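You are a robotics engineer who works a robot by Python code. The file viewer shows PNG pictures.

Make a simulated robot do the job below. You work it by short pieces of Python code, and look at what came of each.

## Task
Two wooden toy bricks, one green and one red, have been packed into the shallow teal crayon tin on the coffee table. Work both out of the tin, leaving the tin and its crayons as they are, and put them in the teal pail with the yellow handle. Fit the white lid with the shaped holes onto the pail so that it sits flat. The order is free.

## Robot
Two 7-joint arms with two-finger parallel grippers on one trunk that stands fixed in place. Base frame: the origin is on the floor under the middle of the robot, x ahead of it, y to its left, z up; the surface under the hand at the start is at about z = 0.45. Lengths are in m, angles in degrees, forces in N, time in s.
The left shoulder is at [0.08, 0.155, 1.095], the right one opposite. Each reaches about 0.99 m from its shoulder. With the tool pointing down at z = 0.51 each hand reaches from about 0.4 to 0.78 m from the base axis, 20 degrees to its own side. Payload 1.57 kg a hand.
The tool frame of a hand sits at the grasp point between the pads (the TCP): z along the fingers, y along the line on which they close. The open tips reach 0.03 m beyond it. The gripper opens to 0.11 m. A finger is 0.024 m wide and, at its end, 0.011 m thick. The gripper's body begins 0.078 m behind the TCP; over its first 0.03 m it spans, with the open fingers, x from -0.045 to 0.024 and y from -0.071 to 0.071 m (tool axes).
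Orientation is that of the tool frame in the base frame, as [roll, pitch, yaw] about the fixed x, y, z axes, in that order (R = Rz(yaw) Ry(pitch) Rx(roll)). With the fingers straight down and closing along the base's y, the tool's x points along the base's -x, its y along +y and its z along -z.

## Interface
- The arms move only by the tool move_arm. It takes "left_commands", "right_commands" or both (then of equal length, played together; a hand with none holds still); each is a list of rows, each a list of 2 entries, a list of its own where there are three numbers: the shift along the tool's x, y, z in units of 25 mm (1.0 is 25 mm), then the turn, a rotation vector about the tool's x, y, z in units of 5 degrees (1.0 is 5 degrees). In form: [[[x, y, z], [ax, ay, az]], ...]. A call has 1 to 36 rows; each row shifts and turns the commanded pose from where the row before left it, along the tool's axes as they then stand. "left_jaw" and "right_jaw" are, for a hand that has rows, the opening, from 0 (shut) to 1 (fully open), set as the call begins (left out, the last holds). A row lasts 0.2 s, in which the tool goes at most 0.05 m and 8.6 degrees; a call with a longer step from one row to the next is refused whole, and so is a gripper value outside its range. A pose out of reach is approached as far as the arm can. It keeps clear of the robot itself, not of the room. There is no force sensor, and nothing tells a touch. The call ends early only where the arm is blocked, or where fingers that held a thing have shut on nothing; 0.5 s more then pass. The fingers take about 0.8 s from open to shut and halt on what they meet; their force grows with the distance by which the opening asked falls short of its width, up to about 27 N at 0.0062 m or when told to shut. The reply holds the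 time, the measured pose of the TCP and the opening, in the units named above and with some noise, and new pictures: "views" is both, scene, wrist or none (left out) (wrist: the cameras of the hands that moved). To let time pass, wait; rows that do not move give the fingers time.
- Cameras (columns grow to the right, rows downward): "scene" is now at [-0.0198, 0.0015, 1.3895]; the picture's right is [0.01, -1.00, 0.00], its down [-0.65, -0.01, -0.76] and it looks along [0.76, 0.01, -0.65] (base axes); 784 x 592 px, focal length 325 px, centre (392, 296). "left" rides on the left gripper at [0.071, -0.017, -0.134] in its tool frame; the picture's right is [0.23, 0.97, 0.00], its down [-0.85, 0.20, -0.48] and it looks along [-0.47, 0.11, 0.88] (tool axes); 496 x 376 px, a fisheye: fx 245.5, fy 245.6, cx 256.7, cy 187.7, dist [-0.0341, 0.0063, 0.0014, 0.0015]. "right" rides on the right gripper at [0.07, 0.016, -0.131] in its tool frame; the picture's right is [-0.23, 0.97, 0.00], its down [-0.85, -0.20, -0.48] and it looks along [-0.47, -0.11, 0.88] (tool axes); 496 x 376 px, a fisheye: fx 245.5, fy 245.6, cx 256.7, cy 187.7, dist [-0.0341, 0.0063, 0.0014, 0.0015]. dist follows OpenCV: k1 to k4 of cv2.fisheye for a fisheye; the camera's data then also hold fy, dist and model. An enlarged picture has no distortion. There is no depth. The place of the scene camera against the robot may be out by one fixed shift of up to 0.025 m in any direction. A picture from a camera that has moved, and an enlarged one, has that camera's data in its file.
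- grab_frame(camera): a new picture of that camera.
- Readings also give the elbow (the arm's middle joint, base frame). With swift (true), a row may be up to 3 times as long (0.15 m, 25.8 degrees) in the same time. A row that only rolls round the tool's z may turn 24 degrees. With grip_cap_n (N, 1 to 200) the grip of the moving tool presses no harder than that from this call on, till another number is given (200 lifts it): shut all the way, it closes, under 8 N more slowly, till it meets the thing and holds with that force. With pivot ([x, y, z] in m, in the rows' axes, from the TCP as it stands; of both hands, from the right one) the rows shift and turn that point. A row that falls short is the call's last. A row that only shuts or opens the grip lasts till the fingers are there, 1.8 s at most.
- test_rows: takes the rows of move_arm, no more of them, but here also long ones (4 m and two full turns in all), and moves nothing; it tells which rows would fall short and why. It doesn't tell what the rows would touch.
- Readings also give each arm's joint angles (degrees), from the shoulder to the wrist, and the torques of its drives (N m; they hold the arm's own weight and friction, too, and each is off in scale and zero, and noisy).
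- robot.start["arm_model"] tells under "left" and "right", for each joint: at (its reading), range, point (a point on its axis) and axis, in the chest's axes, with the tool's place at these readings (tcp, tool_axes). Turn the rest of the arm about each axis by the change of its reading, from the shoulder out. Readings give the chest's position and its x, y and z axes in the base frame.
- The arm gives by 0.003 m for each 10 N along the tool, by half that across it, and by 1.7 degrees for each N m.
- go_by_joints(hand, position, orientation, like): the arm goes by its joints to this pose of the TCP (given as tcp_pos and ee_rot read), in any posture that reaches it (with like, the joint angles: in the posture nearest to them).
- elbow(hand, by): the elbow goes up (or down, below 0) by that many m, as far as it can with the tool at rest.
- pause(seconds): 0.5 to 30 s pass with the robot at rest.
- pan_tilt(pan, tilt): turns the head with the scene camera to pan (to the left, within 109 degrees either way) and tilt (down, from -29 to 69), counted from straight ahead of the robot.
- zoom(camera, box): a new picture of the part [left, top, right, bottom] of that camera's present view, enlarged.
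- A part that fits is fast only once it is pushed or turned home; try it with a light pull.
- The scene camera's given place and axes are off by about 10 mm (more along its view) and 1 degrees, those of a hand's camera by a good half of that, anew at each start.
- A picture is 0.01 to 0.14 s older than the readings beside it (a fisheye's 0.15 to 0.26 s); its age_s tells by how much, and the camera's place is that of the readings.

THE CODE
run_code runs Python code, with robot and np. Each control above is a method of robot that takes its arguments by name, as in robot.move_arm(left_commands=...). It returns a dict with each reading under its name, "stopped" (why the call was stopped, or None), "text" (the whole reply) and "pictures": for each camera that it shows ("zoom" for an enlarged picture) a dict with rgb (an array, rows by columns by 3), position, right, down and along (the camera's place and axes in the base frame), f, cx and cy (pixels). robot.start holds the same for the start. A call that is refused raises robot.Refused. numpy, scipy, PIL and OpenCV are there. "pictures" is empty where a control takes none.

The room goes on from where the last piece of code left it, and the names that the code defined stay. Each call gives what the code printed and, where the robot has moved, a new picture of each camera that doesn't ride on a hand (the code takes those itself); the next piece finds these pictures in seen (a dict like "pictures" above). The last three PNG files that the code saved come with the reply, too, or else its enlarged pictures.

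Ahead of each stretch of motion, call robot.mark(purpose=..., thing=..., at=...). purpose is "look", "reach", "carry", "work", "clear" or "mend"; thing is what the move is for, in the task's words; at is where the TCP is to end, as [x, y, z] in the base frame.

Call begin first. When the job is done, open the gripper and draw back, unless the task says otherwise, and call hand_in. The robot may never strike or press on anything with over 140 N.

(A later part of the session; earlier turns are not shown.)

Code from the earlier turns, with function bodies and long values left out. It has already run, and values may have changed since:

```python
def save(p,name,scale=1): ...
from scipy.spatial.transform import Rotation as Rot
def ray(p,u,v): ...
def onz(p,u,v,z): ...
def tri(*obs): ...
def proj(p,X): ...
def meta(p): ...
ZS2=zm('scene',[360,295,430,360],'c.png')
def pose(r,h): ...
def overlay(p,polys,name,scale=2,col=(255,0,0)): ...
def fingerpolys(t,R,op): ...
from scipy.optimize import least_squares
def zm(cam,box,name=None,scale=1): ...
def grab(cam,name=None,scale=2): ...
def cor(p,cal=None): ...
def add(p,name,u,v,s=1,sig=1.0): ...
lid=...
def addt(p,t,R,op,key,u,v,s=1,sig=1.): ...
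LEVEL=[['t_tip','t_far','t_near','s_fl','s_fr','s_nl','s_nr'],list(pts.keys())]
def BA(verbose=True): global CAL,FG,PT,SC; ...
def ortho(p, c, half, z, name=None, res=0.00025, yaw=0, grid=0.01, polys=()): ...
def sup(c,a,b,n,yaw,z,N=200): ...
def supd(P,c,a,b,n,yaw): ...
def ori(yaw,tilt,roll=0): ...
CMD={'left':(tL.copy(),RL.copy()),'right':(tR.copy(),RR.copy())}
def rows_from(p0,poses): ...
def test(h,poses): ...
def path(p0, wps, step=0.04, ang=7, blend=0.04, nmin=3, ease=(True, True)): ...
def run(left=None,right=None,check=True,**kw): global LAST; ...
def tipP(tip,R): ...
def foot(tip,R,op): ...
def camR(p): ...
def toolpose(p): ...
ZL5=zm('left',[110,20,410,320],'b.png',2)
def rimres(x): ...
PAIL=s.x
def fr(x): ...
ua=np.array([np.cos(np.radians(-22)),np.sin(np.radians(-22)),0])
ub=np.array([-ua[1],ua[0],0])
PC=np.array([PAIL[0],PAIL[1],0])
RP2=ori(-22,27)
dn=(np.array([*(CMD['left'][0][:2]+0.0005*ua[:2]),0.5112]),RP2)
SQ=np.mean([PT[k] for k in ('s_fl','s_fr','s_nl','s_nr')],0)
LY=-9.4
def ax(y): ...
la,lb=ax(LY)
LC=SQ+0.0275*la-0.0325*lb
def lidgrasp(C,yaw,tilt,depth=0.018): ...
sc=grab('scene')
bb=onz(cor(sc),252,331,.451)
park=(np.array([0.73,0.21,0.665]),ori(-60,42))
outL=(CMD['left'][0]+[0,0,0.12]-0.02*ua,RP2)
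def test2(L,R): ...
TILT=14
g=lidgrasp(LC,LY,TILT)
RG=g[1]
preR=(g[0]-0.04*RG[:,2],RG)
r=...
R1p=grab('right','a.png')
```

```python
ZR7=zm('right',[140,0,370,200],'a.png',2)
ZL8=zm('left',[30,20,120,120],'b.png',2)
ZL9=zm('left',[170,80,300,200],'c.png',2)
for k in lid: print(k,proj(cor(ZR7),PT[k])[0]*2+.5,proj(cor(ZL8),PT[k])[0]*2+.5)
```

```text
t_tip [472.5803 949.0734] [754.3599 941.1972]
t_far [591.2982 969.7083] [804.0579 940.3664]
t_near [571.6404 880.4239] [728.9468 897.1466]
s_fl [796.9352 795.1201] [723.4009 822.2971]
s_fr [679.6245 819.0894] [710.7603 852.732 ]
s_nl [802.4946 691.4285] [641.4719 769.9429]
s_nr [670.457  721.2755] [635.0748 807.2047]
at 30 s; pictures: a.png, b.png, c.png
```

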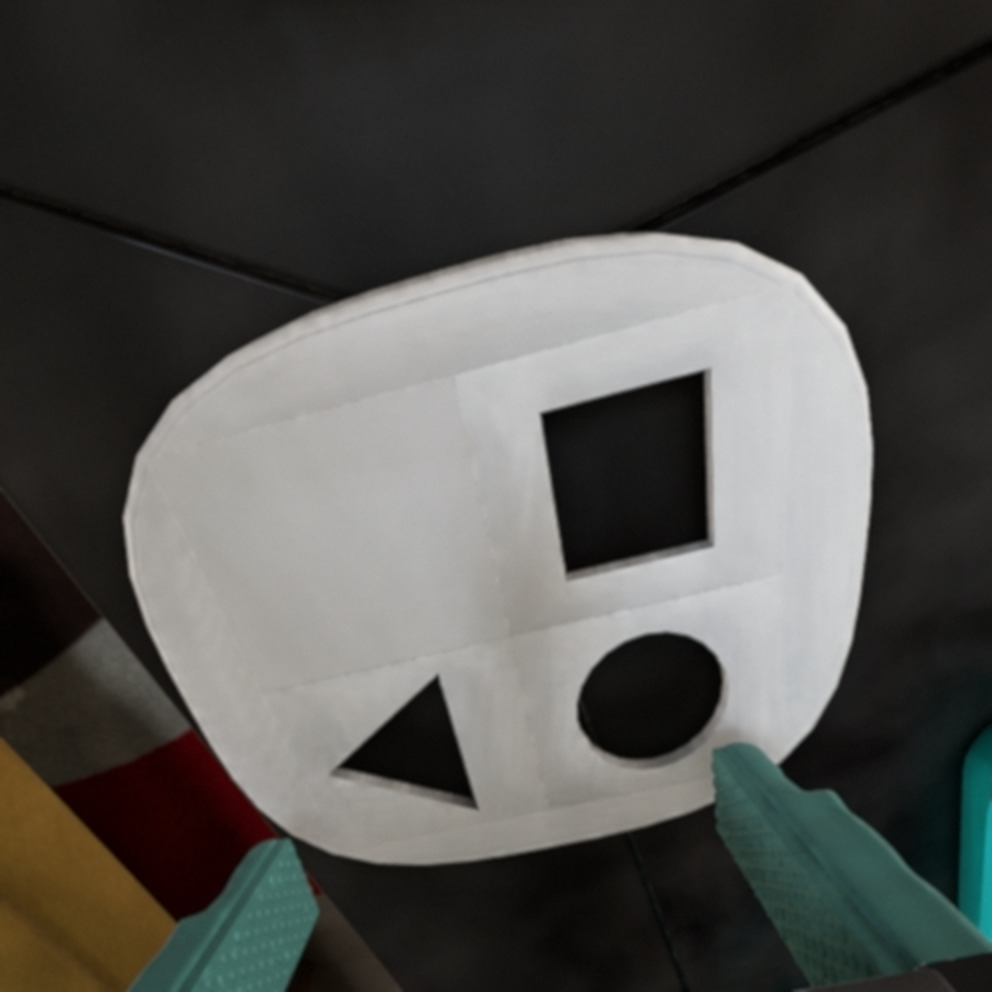

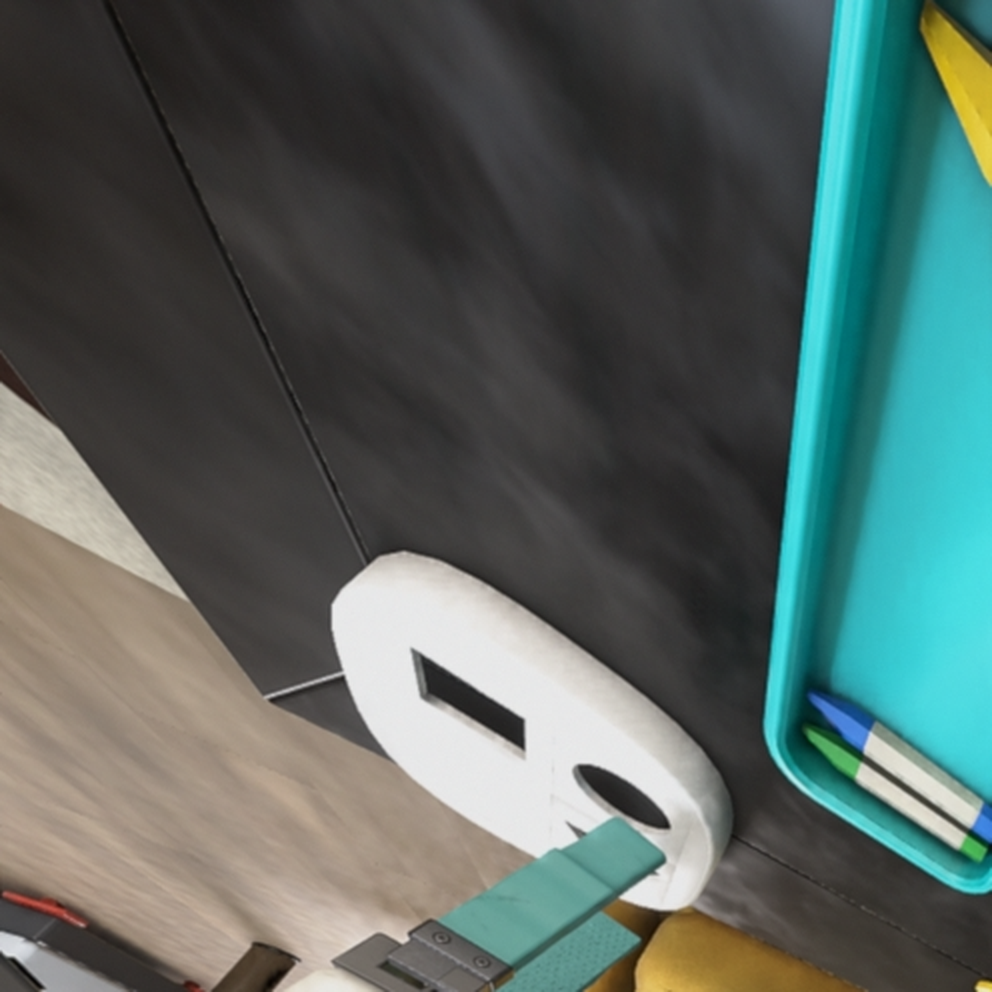

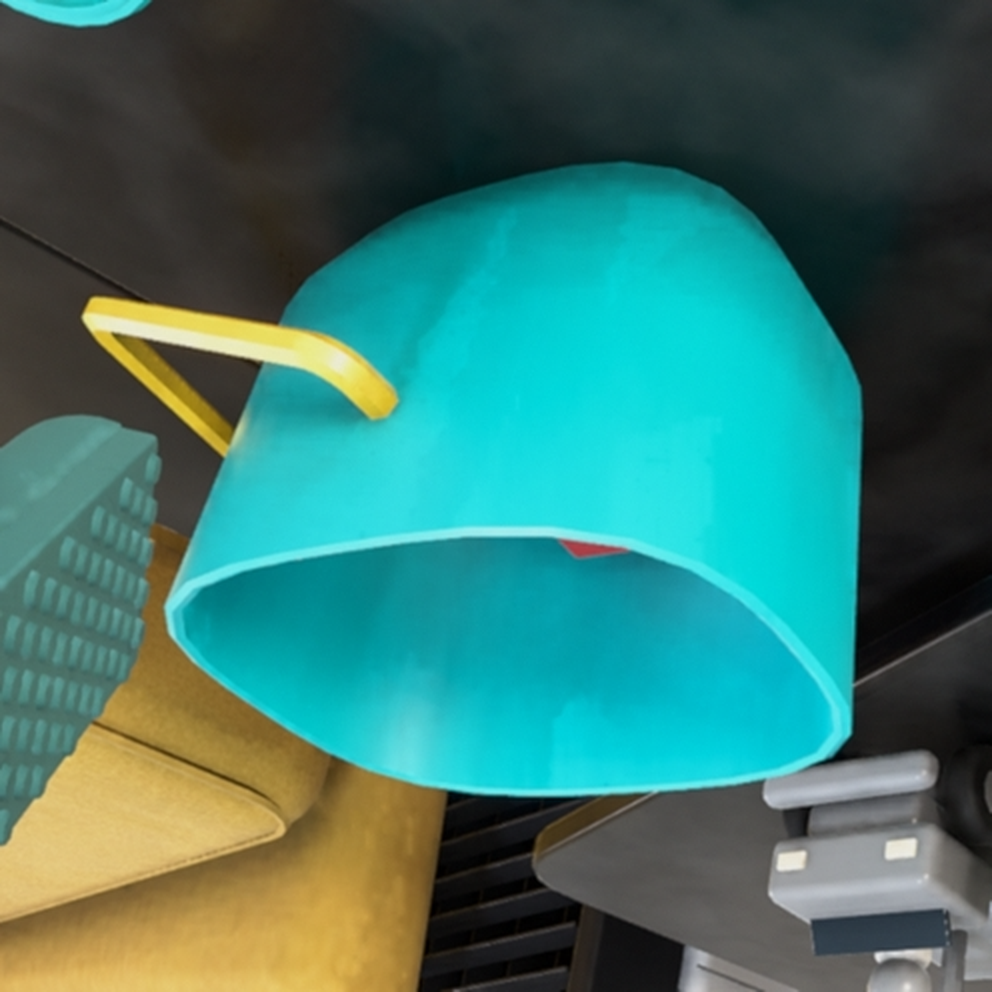

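```python
o7={'t_tip':(329,774),'t_far':(479,811),'t_near':(439,674),'s_fl':(714,546),'s_fr':(566,580),'s_nl':(711,368),'s_nr':(540,413)}
o8={'s_fl':(526,719),'s_fr':(526,760),'s_nl':(412,647),'s_nr':(418,697)}
for k,uv in o7.items():
    X=onz(cor(ZR7),uv[0]/2-.25,uv[1]/2-.25,.4813)
    s=''
    if k in o8: s=tri((cor(ZR7),uv[0]/2-.25,uv[1]/2-.25),(cor(ZL8),o8[k][0]/2-.25,o8[k][1]/2-.25))
    print(k,X,X-PT[k],s)
ZS6=zm('scene',[296,280,476,420]);overlay(cor(ZS6),[sup(PAIL[:2],*PAIL[2:6],PAIL[6]),sup(LC[:2],.069,.085,2.9,LY,.481)],'a.png',1)
overlay(cor(ZL9),[sup(PAIL[:2],*PAIL[2:6],PAIL[6])],'b.png')
ZR7b=zm('right',[140,0,370,200],'c.png',2);print(meta(ZR7),meta(ZR7b))
```

```text
t_tip [ 0.5064 -0.1545  0.4813] [-0.0813 -0.0073 -0.0003] 
t_far [ 0.5349 -0.1217  0.4813] [-0.0808 -0.0086 -0.0002] 
t_near [ 0.4918 -0.1138  0.4813] [-0.08   -0.0081 -0.0003] 
s_fl [ 0.4887 -0.0432  0.4813] [-0.0794 -0.0089  0.0002] (array([ 0.4895, -0.0428,  0.4791]), [2.480977109234579e-05, 2.4809771092251037e-05])
s_fr [ 0.4825 -0.0767  0.4813] [-0.0797 -0.0085  0.0001] (array([ 0.4833, -0.0767,  0.4789]), [0.00016647459989923953, 0.00016647459989925002])
s_nl [ 0.4552 -0.0371  0.4813] [-0.0789 -0.0083 -0.0001] (array([ 0.4556, -0.0367,  0.4793]), [4.541009301423854e-06, 4.541009301487802e-06])
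s_nr [ 0.4493 -0.0708  0.4813] [-0.0794 -0.0078 -0.0001] (array([ 0.449 , -0.0705,  0.4799]), [0.0006059792163869241, 0.0006059792163868361])
{'position': array([ 0.4297, -0.0807,  0.6403]), 'right': array([0.3758, 0.9251, 0.0553]), 'down': array([ 0.6747, -0.3141,  0.6679]), 'along': array([ 0.6352, -0.2137, -0.7421]), 'f': 363.3, 'cx': 252.4, 'cy': 440.9, 'age_s': 0.187, 'cam': 'right'} {'position': array([ 0.4297, -0.0807,  0.6403]), 'right': array([0.3758, 0.9251, 0.0553]), 'down': array([ 0.6747, -0.3141,  0.6679]), 'along': array([ 0.6352, -0.2137, -0.7421]), 'f': 363.3, 'cx': 252.4, 'cy': 440.9, 'age_s': 0.187, 'cam': 'right'}
at 30 s; pictures: a.png, b.png, c.png
```

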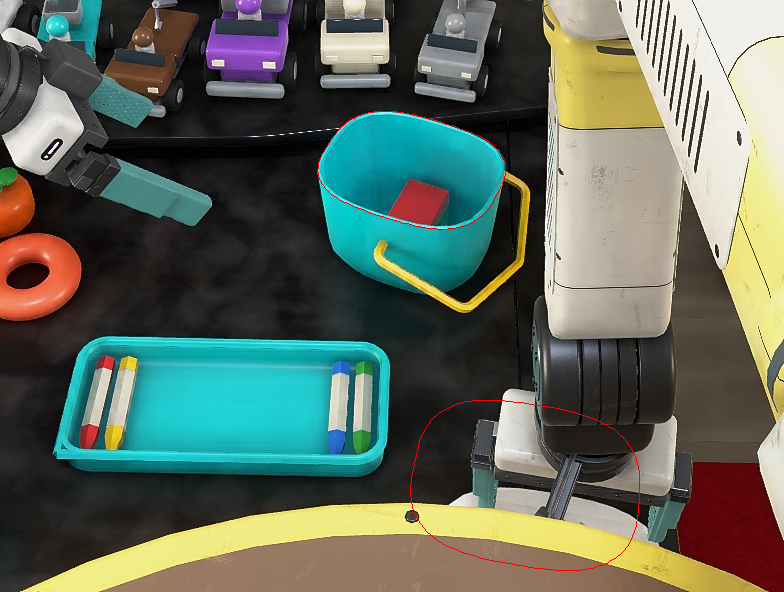

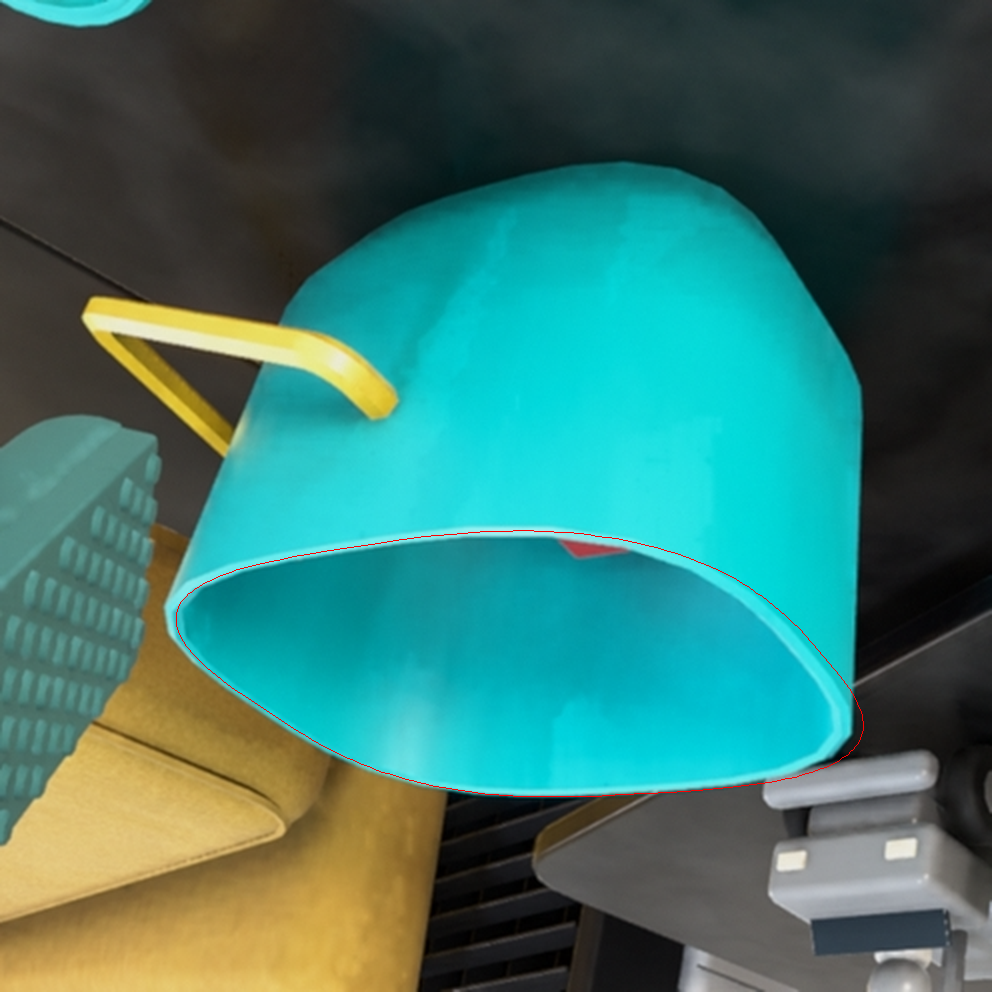

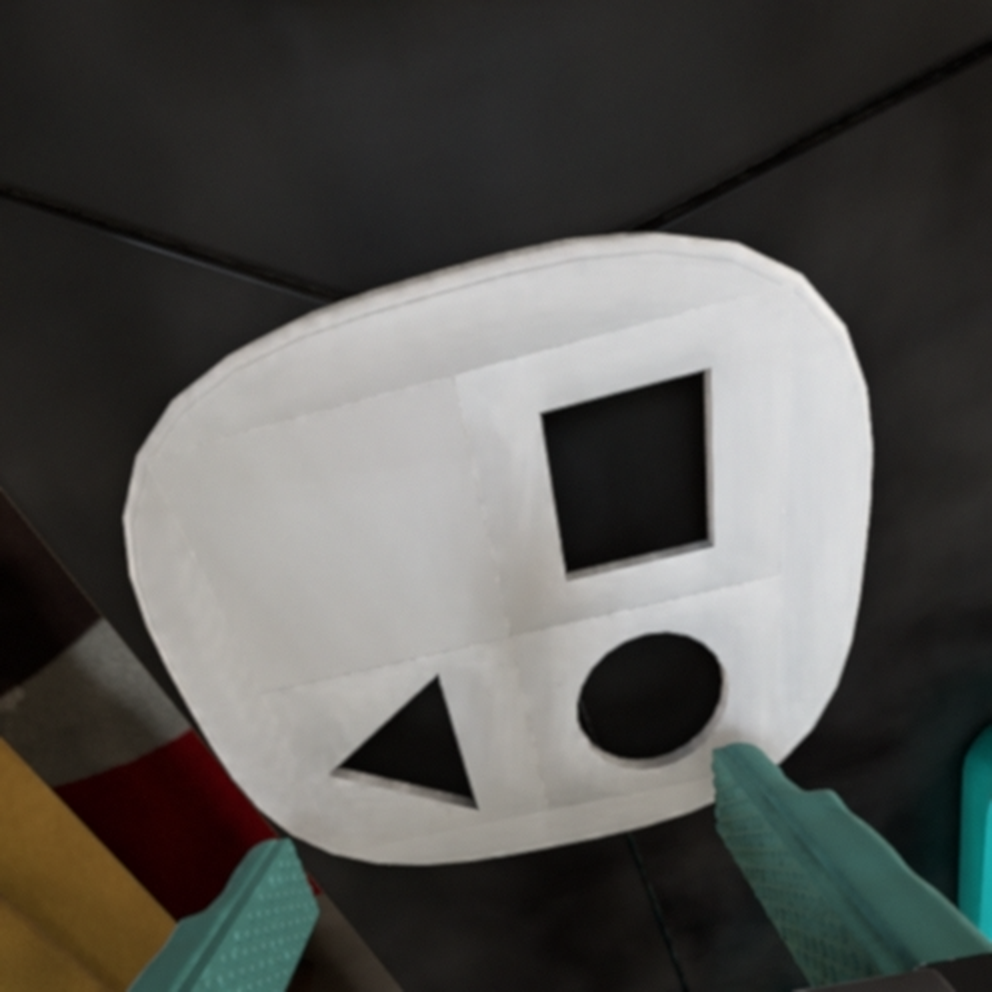

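```python
for k,uv in o7.items():
    if k in o8: add(ZR7,'2'+k,*uv,2,1.0);add(ZL8,'2'+k,*o8[k],2,1.0)
LEVEL.append(['2'+k for k in o8])
add(ZS2,'pivot',288,388,1,3);add(ZL5,'pivot',554,215,2,1.5);add(ZL9,'pivot',381,404,2,2.5)
addt(ZR7,*toolpose(ZR7),.11,(1,-1),291,838,2,1);addt(ZR7,*toolpose(ZR7),.11,(-1,-1),320,910,2,1);addt(ZR7,*toolpose(ZR7),.11,(1,1),713,750,2,1)
BA()
names=list(o7)
def rigid2(A,B):
    a=A[:,:2]-A[:,:2].mean(0);b=B[:,:2]-B[:,:2].mean(0)
    z=np.sum((b[:,0]+1j*b[:,1])*np.conj(a[:,0]+1j*a[:,1]))/np.sum(a*a);return abs(z),np.degrees(np.angle(z))
z2=np.mean([PT['2'+k][2] for k in o8])
B=np.array([onz(cor(ZR7),o7[k][0]/2-.25,o7[k][1]/2-.25,z2) for k in names]);A=np.array([PT[k] for k in names])
print(z2,rigid2(A,B))
LY2=LY+rigid2(A,B)[1];la,lb=ax(LY2);LC2=B[3:].mean(0)+0.0275*la-0.0325*lb;print(LC2,LY2)
ortho(ZR7,LC2,0.1,z2,'a.png',yaw=LY2,res=.0002,polys=[sup(LC2,.069,.085,2.9,LY2,z2)]);
```

```text
cost 30.355640644164435 236
scene [-0.1496  0.5447 -0.7802] [-0.0017 -0.0077  0.008 ] sd [0.0913 0.0984 0.0418] [0.0016 0.0017 0.0008]
left [-0.5606 -0.1112 -0.3666] [-0.0048  0.0034  0.0082] sd [0.105  0.0732 0.0794] [0.0003 0.0005 0.0007]
right [-0.0862 -0.515  -0.3361] [ 0.0024 -0.0018 -0.0181] sd [0.0976 0.0946 0.1008] [0.0004 0.0005 0.0009]
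[0.0117 0.0006 0.03  ] [[ 0.0233  0.0464 -0.0865]
 [ 0.0235  0.0257 -0.0868]
 [ 0.0236 -0.0244 -0.0869]
 [ 0.0237 -0.0451 -0.087 ]]
2s_fl [ 0.4896 -0.043   0.4792] [0.0006 0.0005 0.0009]
2s_fr [ 0.4834 -0.0769  0.4792] [0.0006 0.0005 0.0009]
2s_nl [ 0.4557 -0.0369  0.4792] [0.0005 0.0005 0.0009]
2s_nr [ 0.4493 -0.0708  0.4794] [0.0006 0.0005 0.0009]
g_fl [0.6803 0.2035 0.4739] [0.0012 0.0006 0.0011]
g_fr [0.6804 0.1641 0.4739] [0.0012 0.0005 0.0011]
g_nl [0.6019 0.2031 0.4739] [0.0009 0.0005 0.0011]
g_nr [0.6019 0.164  0.4739] [0.0009 0.0004 0.0011]
pivot [0.7675 0.0283 0.5221] [0.0009 0.0008 0.0015]
r_fl [0.6806 0.1302 0.4738] [0.0012 0.0006 0.0011]
r_fr [0.6807 0.0901 0.4739] [0.0012 0.0006 0.001 ]
r_nl [0.6019 0.1301 0.4739] [0.0008 0.0004 0.0011]
r_nr [0.602  0.0908 0.4737] [0.0008 0.0005 0.001 ]
s_fl [ 0.5685 -0.0344  0.4804] [0.0007 0.0004 0.0009]
s_fr [ 0.5627 -0.0684  0.4805] [0.0007 0.0004 0.0009]
s_nl [ 0.5344 -0.0289  0.4807] [0.0007 0.0004 0.0009]
s_nr [ 0.529  -0.0631  0.4807] [0.0007 0.0005 0.0009]
seam [ 0.4341 -0.0874  0.4516] [0.0009 0.0018 0.0031]
t_far [ 0.6163 -0.1133  0.4808] [0.0007 0.0005 0.0009]
t_near [ 0.5723 -0.1058  0.4809] [0.0007 0.0005 0.0009]
t_tip [ 0.5882 -0.1474  0.4809] [0.0007 0.0005 0.0009]
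big ('right', 'r_nr', array([1.8446, 2.8394]), 1.5)
0.47927327984396306 (np.float64(0.9982473800577668), np.float64(-0.7549673996694068))
[ 0.4908 -0.0938  0.4793] -10.154967399669408
at 30 s; pictures: a.png
```

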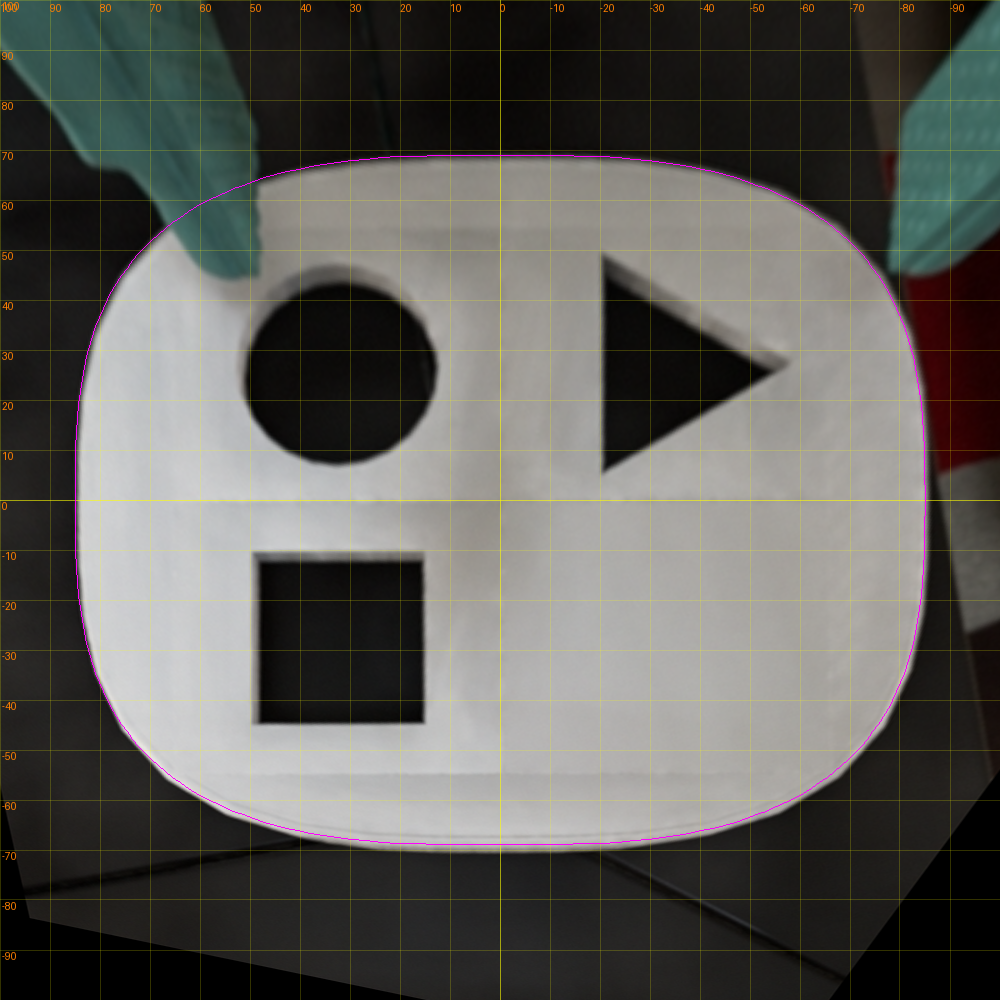

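```python
g=lidgrasp(LC2,LY2,TILT);RG=g[1]
preR=(g[0]-0.032*RG[:,2],RG)
pp=path(CMD['right'],[(g[0]-0.046*RG[:,2],RG),preR],blend=0.012,step=0.03)
print(test('right',pp+[g,(g[0]+[0,0,.06],RG)]))
robot.mark(purpose='reach',thing='white lid',at=list(map(float,g[0])))
r=run(right=pp)
ZR8=zm('right',[140,40,370,240]);t2,R2=toolpose(ZR8);print(t2)
tip=t2+.03*R2[:,2];tp=tip+R2[:,2]*(z2-tip[2])/R2[2,2]
ortho(ZR8,LC2,0.11,z2,'a.png',yaw=LY2,res=.00022,polys=[sup(LC2,.069,.085,2.9,LY2,z2)]+foot(tp,R2,.11));
save(ZR8,'b.png',2)
ZL10=zm('left',[40,20,110,100],'c.png',2)
```

```text
every row is in reach
rows 6 t 31.2 stopped None
right tcp [ 0.446  -0.1189  0.5201] err mm [-0.6641  2.2155 -1.3316] rot err [-0.0608  0.2138  0.2309] open 0.11 
  q [-9.2, 86.3, -9.3, 115.5, 7.2, -33.9, 11.9] tau [-4.82, -26.61, -0.03, 2.6, 0.43, -0.41, -0.07]
[ 0.4455 -0.1195  0.5195]
at 31 s; pictures: scene, a.png, b.png, c.png
```

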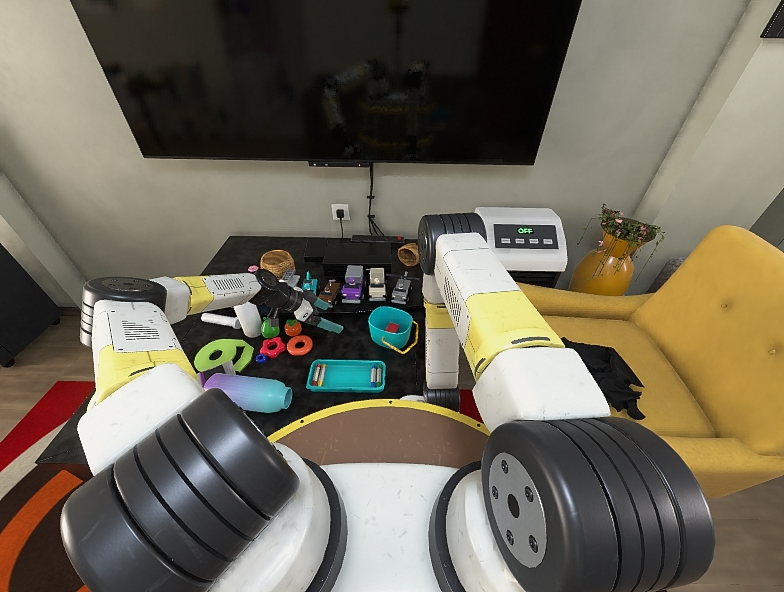

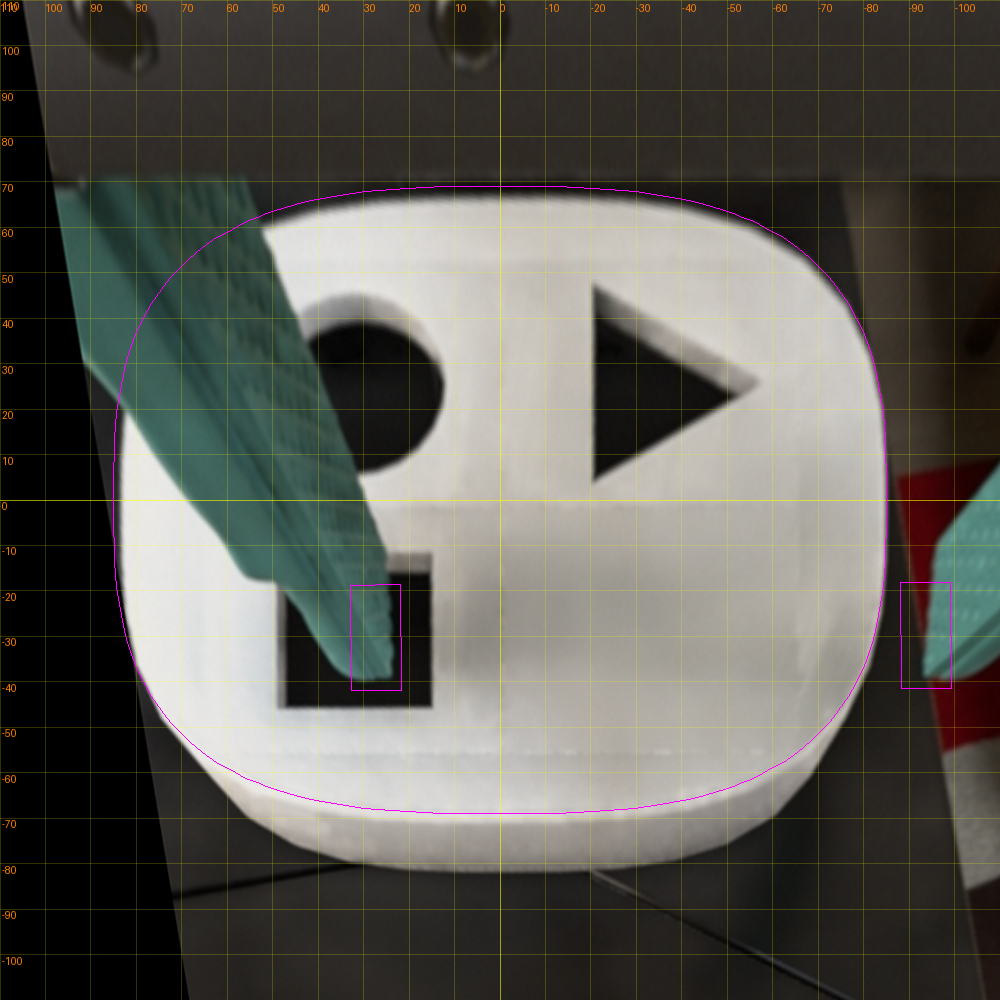

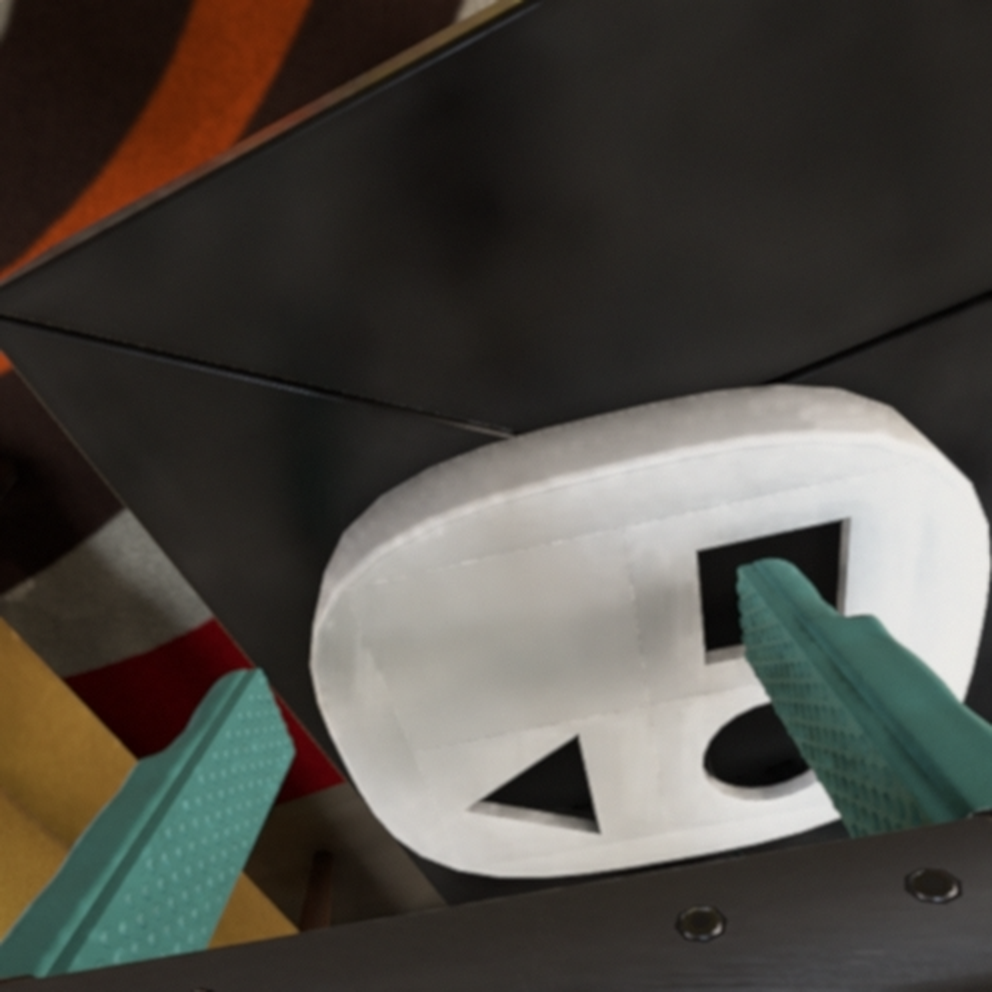

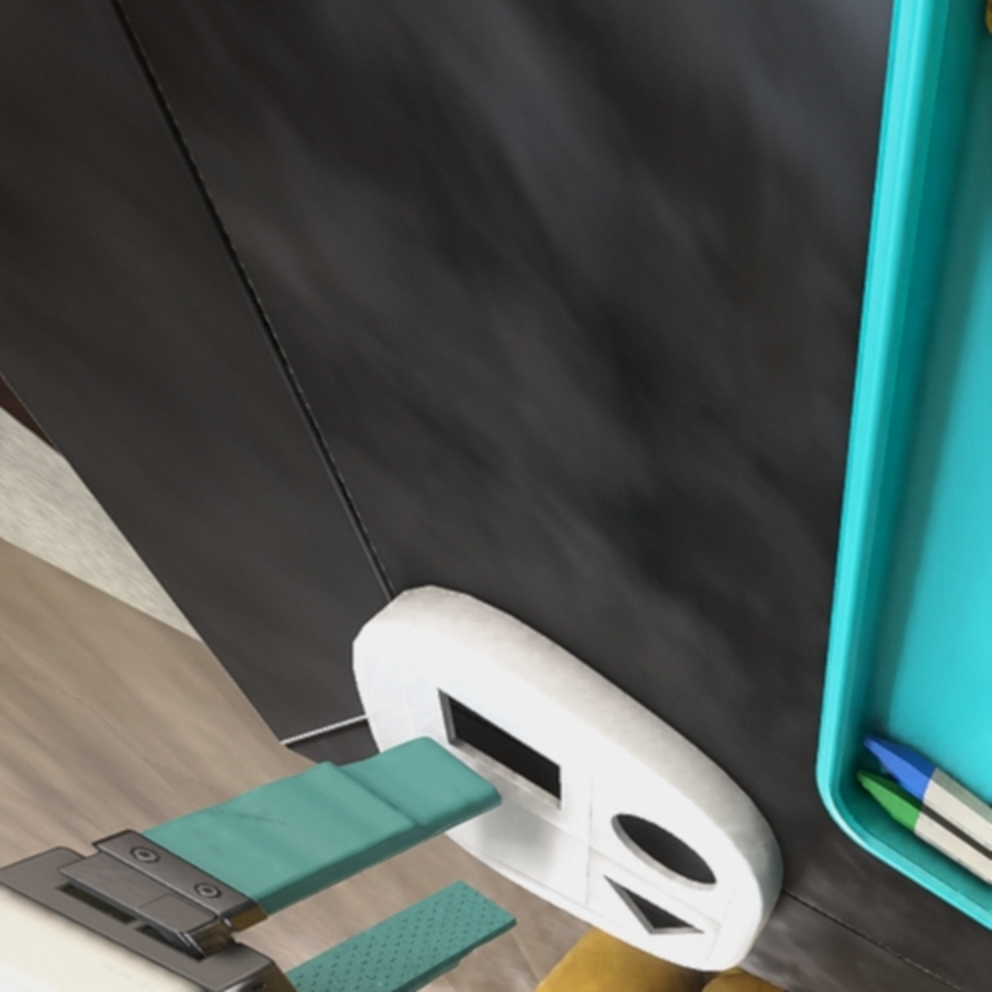

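```python
gp=(g[0]+0.0012*la-0.0014*lb,RG)
robot.mark(purpose='reach',thing='white lid',at=list(map(float,gp[0])))
r=run(right=path(CMD['right'],[gp],step=0.012))
r=run(right=[gp],right_jaw=0.0,grip_cap_n=200)
rG=r
ZR9=zm('right',[130,60,390,260],'b.png',2);t2,R2=toolpose(ZR9);print(t2)
ortho(ZR9,LC2,0.11,z2,'a.png',yaw=LY2,res=.00022,polys=[sup(LC2,.069,.085,2.9,LY2,z2)]);
ZL11=zm('left',[40,20,110,100],'c.png',2)
```

```text
rows 5 t 32.5 stopped None
right tcp [ 0.4541 -0.1244  0.4901] err mm [-1.1187 -0.3299 -0.2822] rot err [-0.0608  0.2138  0.2309] open 0.11 
  q [-7.9, 90.3, -9.6, 109.8, 6.8, -32.4, 11.6] tau [-4.31, -26.66, -0.35, 2.64, 0.21, -0.65, -0.1]
rows 1 t 33.9 stopped None
right tcp [ 0.4541 -0.1248  0.4904] err mm [-1.1187 -0.7299  0.0178] rot err [ 0.0601 -0.214  -0.0207] open 0.1001 
  q [-7.9, 90.3, -9.6, 110.0, 7.1, -32.9, 11.7] tau [-4.08, -25.81, 0.11, 2.19, 0.34, -0.08, -0.09]
[ 0.454  -0.1246  0.4901]
at 34 s; pictures: scene, b.png, a.png, c.png
```

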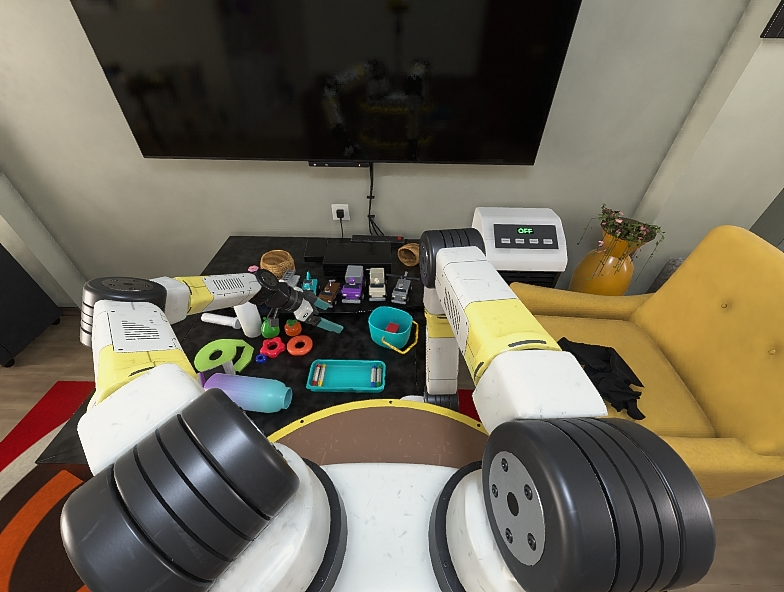

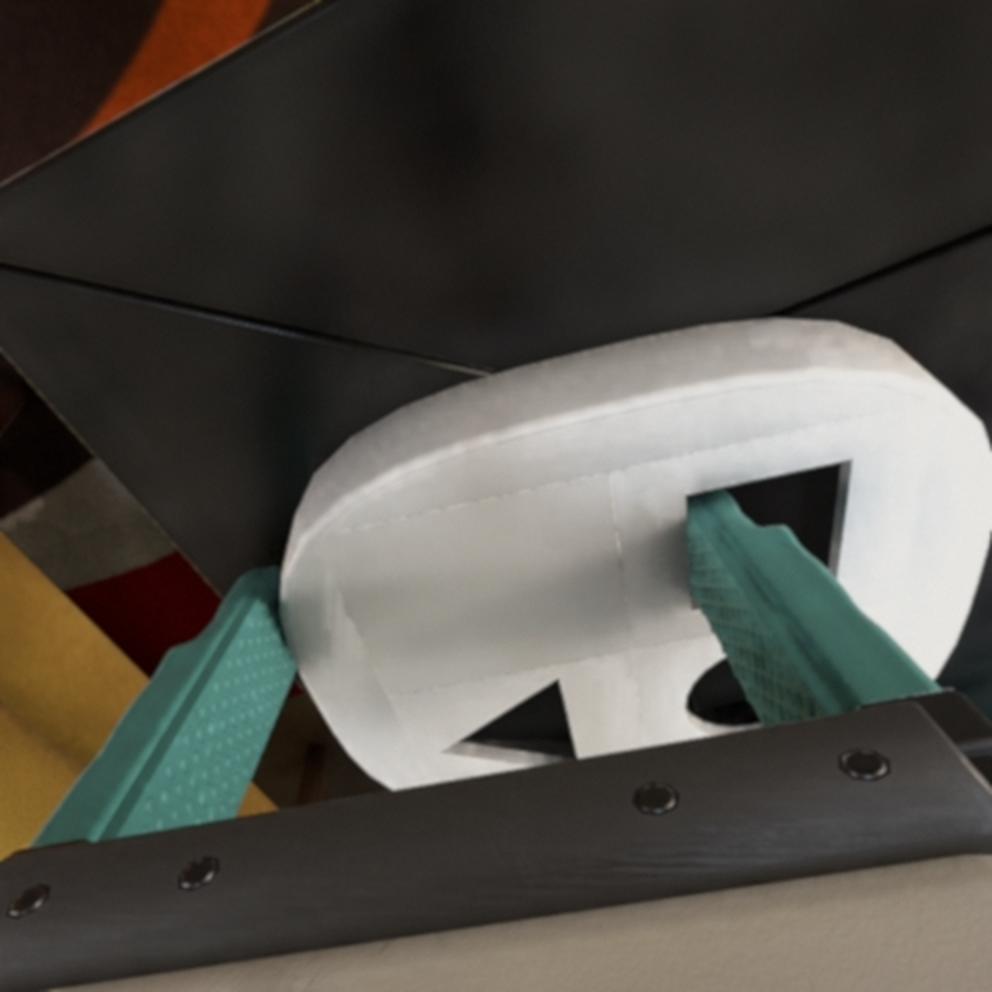

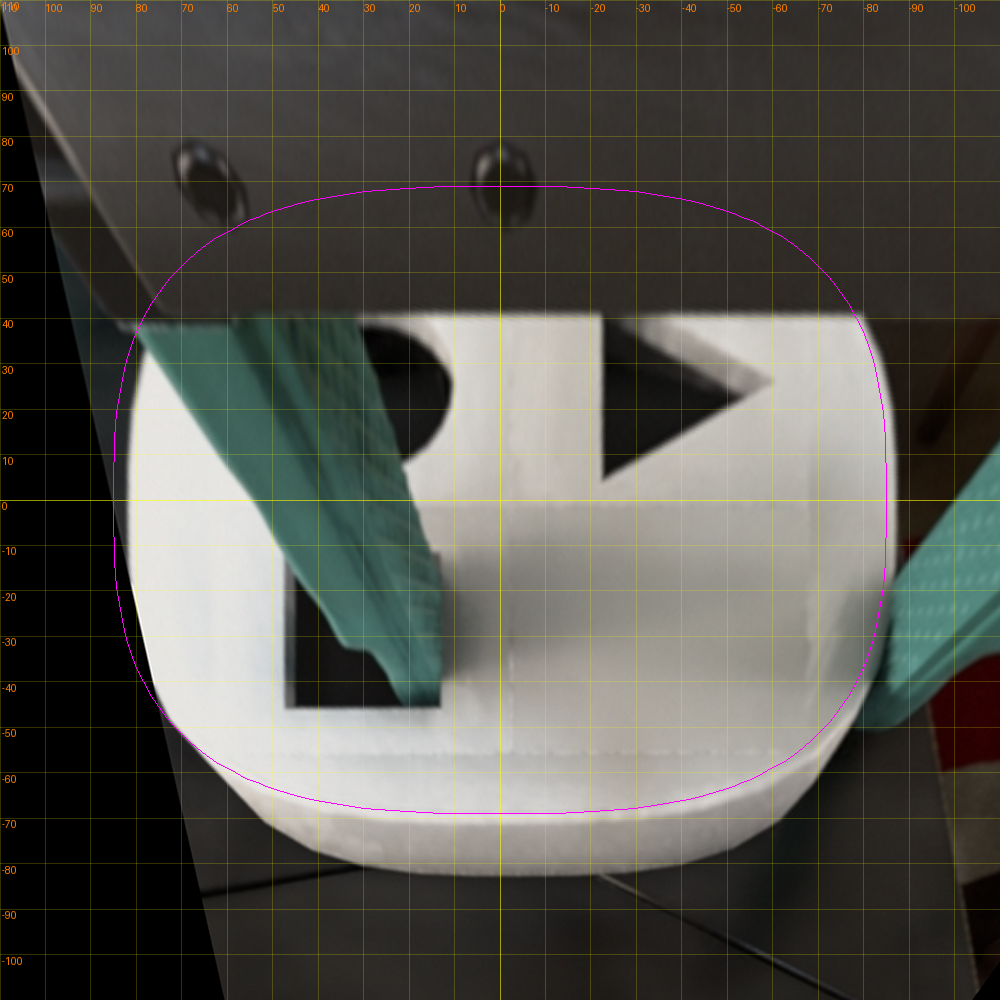

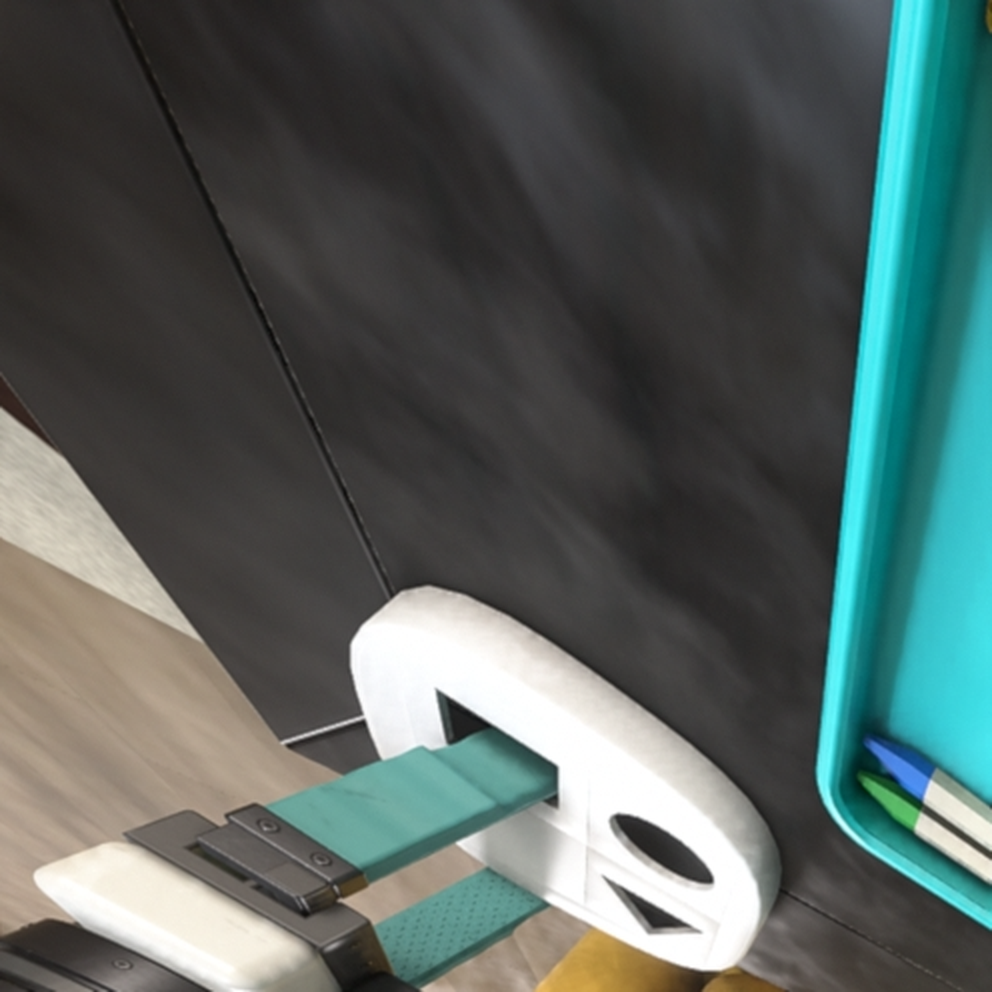

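```python
s=least_squares(rimres,PAIL);PAIL=s.x;print(PAIL);PC=np.array([PAIL[0],PAIL[1],0])
Lnow=LC2-0.001*la-0.0023*lb
Rz=lambda y:Rot.from_euler('z',y,degrees=True).as_matrix()
dR=Rz(PAIL[5]-LY2)
def lidto(C): return (np.array(C)+dR@(CMD0[0]-Lnow),dR@CMD0[1])
CMD0=CMD['right']
hov=lidto(PC+[0,0,0.603])
pp=path(CMD0,[(CMD0[0]+[0,0,.05],RG),(CMD0[0]+[0.12,0.035,.145],Rz(-4)@RG),(hov[0]+[-.005,0,.03],hov[1]),hov],blend=[.025,.07,.025],step=0.033)
robot.mark(purpose='carry',thing='white lid',at=list(map(float,lidto(PC+[0,0,.561])[0])))
r=run(right=pp)
rH=r
ZR10=zm('right',[130,60,390,260],'a.png',2);print(toolpose(ZR10)[0])
ZL12=zm('left',[165,80,315,230],'b.png',2)
ZS7=zm('scene',[355,285,435,360],'c.png')
```

```text
[  0.8249   0.0056   0.0623   0.0779   2.9009 -21.9498   0.5559]
rows 16 t 37.5 stopped None
right tcp [ 0.7862 -0.0143  0.6136] err mm [ 0.5831  0.7056 -0.5089] rot err [-0.2701  0.1085  0.0773] open 0.1001 
  q [-22.2, 94.0, -30.6, 45.8, 20.8, 35.2, 30.4] tau [-5.66, -36.11, -3.98, -2.67, 0.19, -0.61, -0.03]
[ 0.785  -0.014   0.6142]
at 37 s; pictures: scene, a.png, b.png, c.png
```

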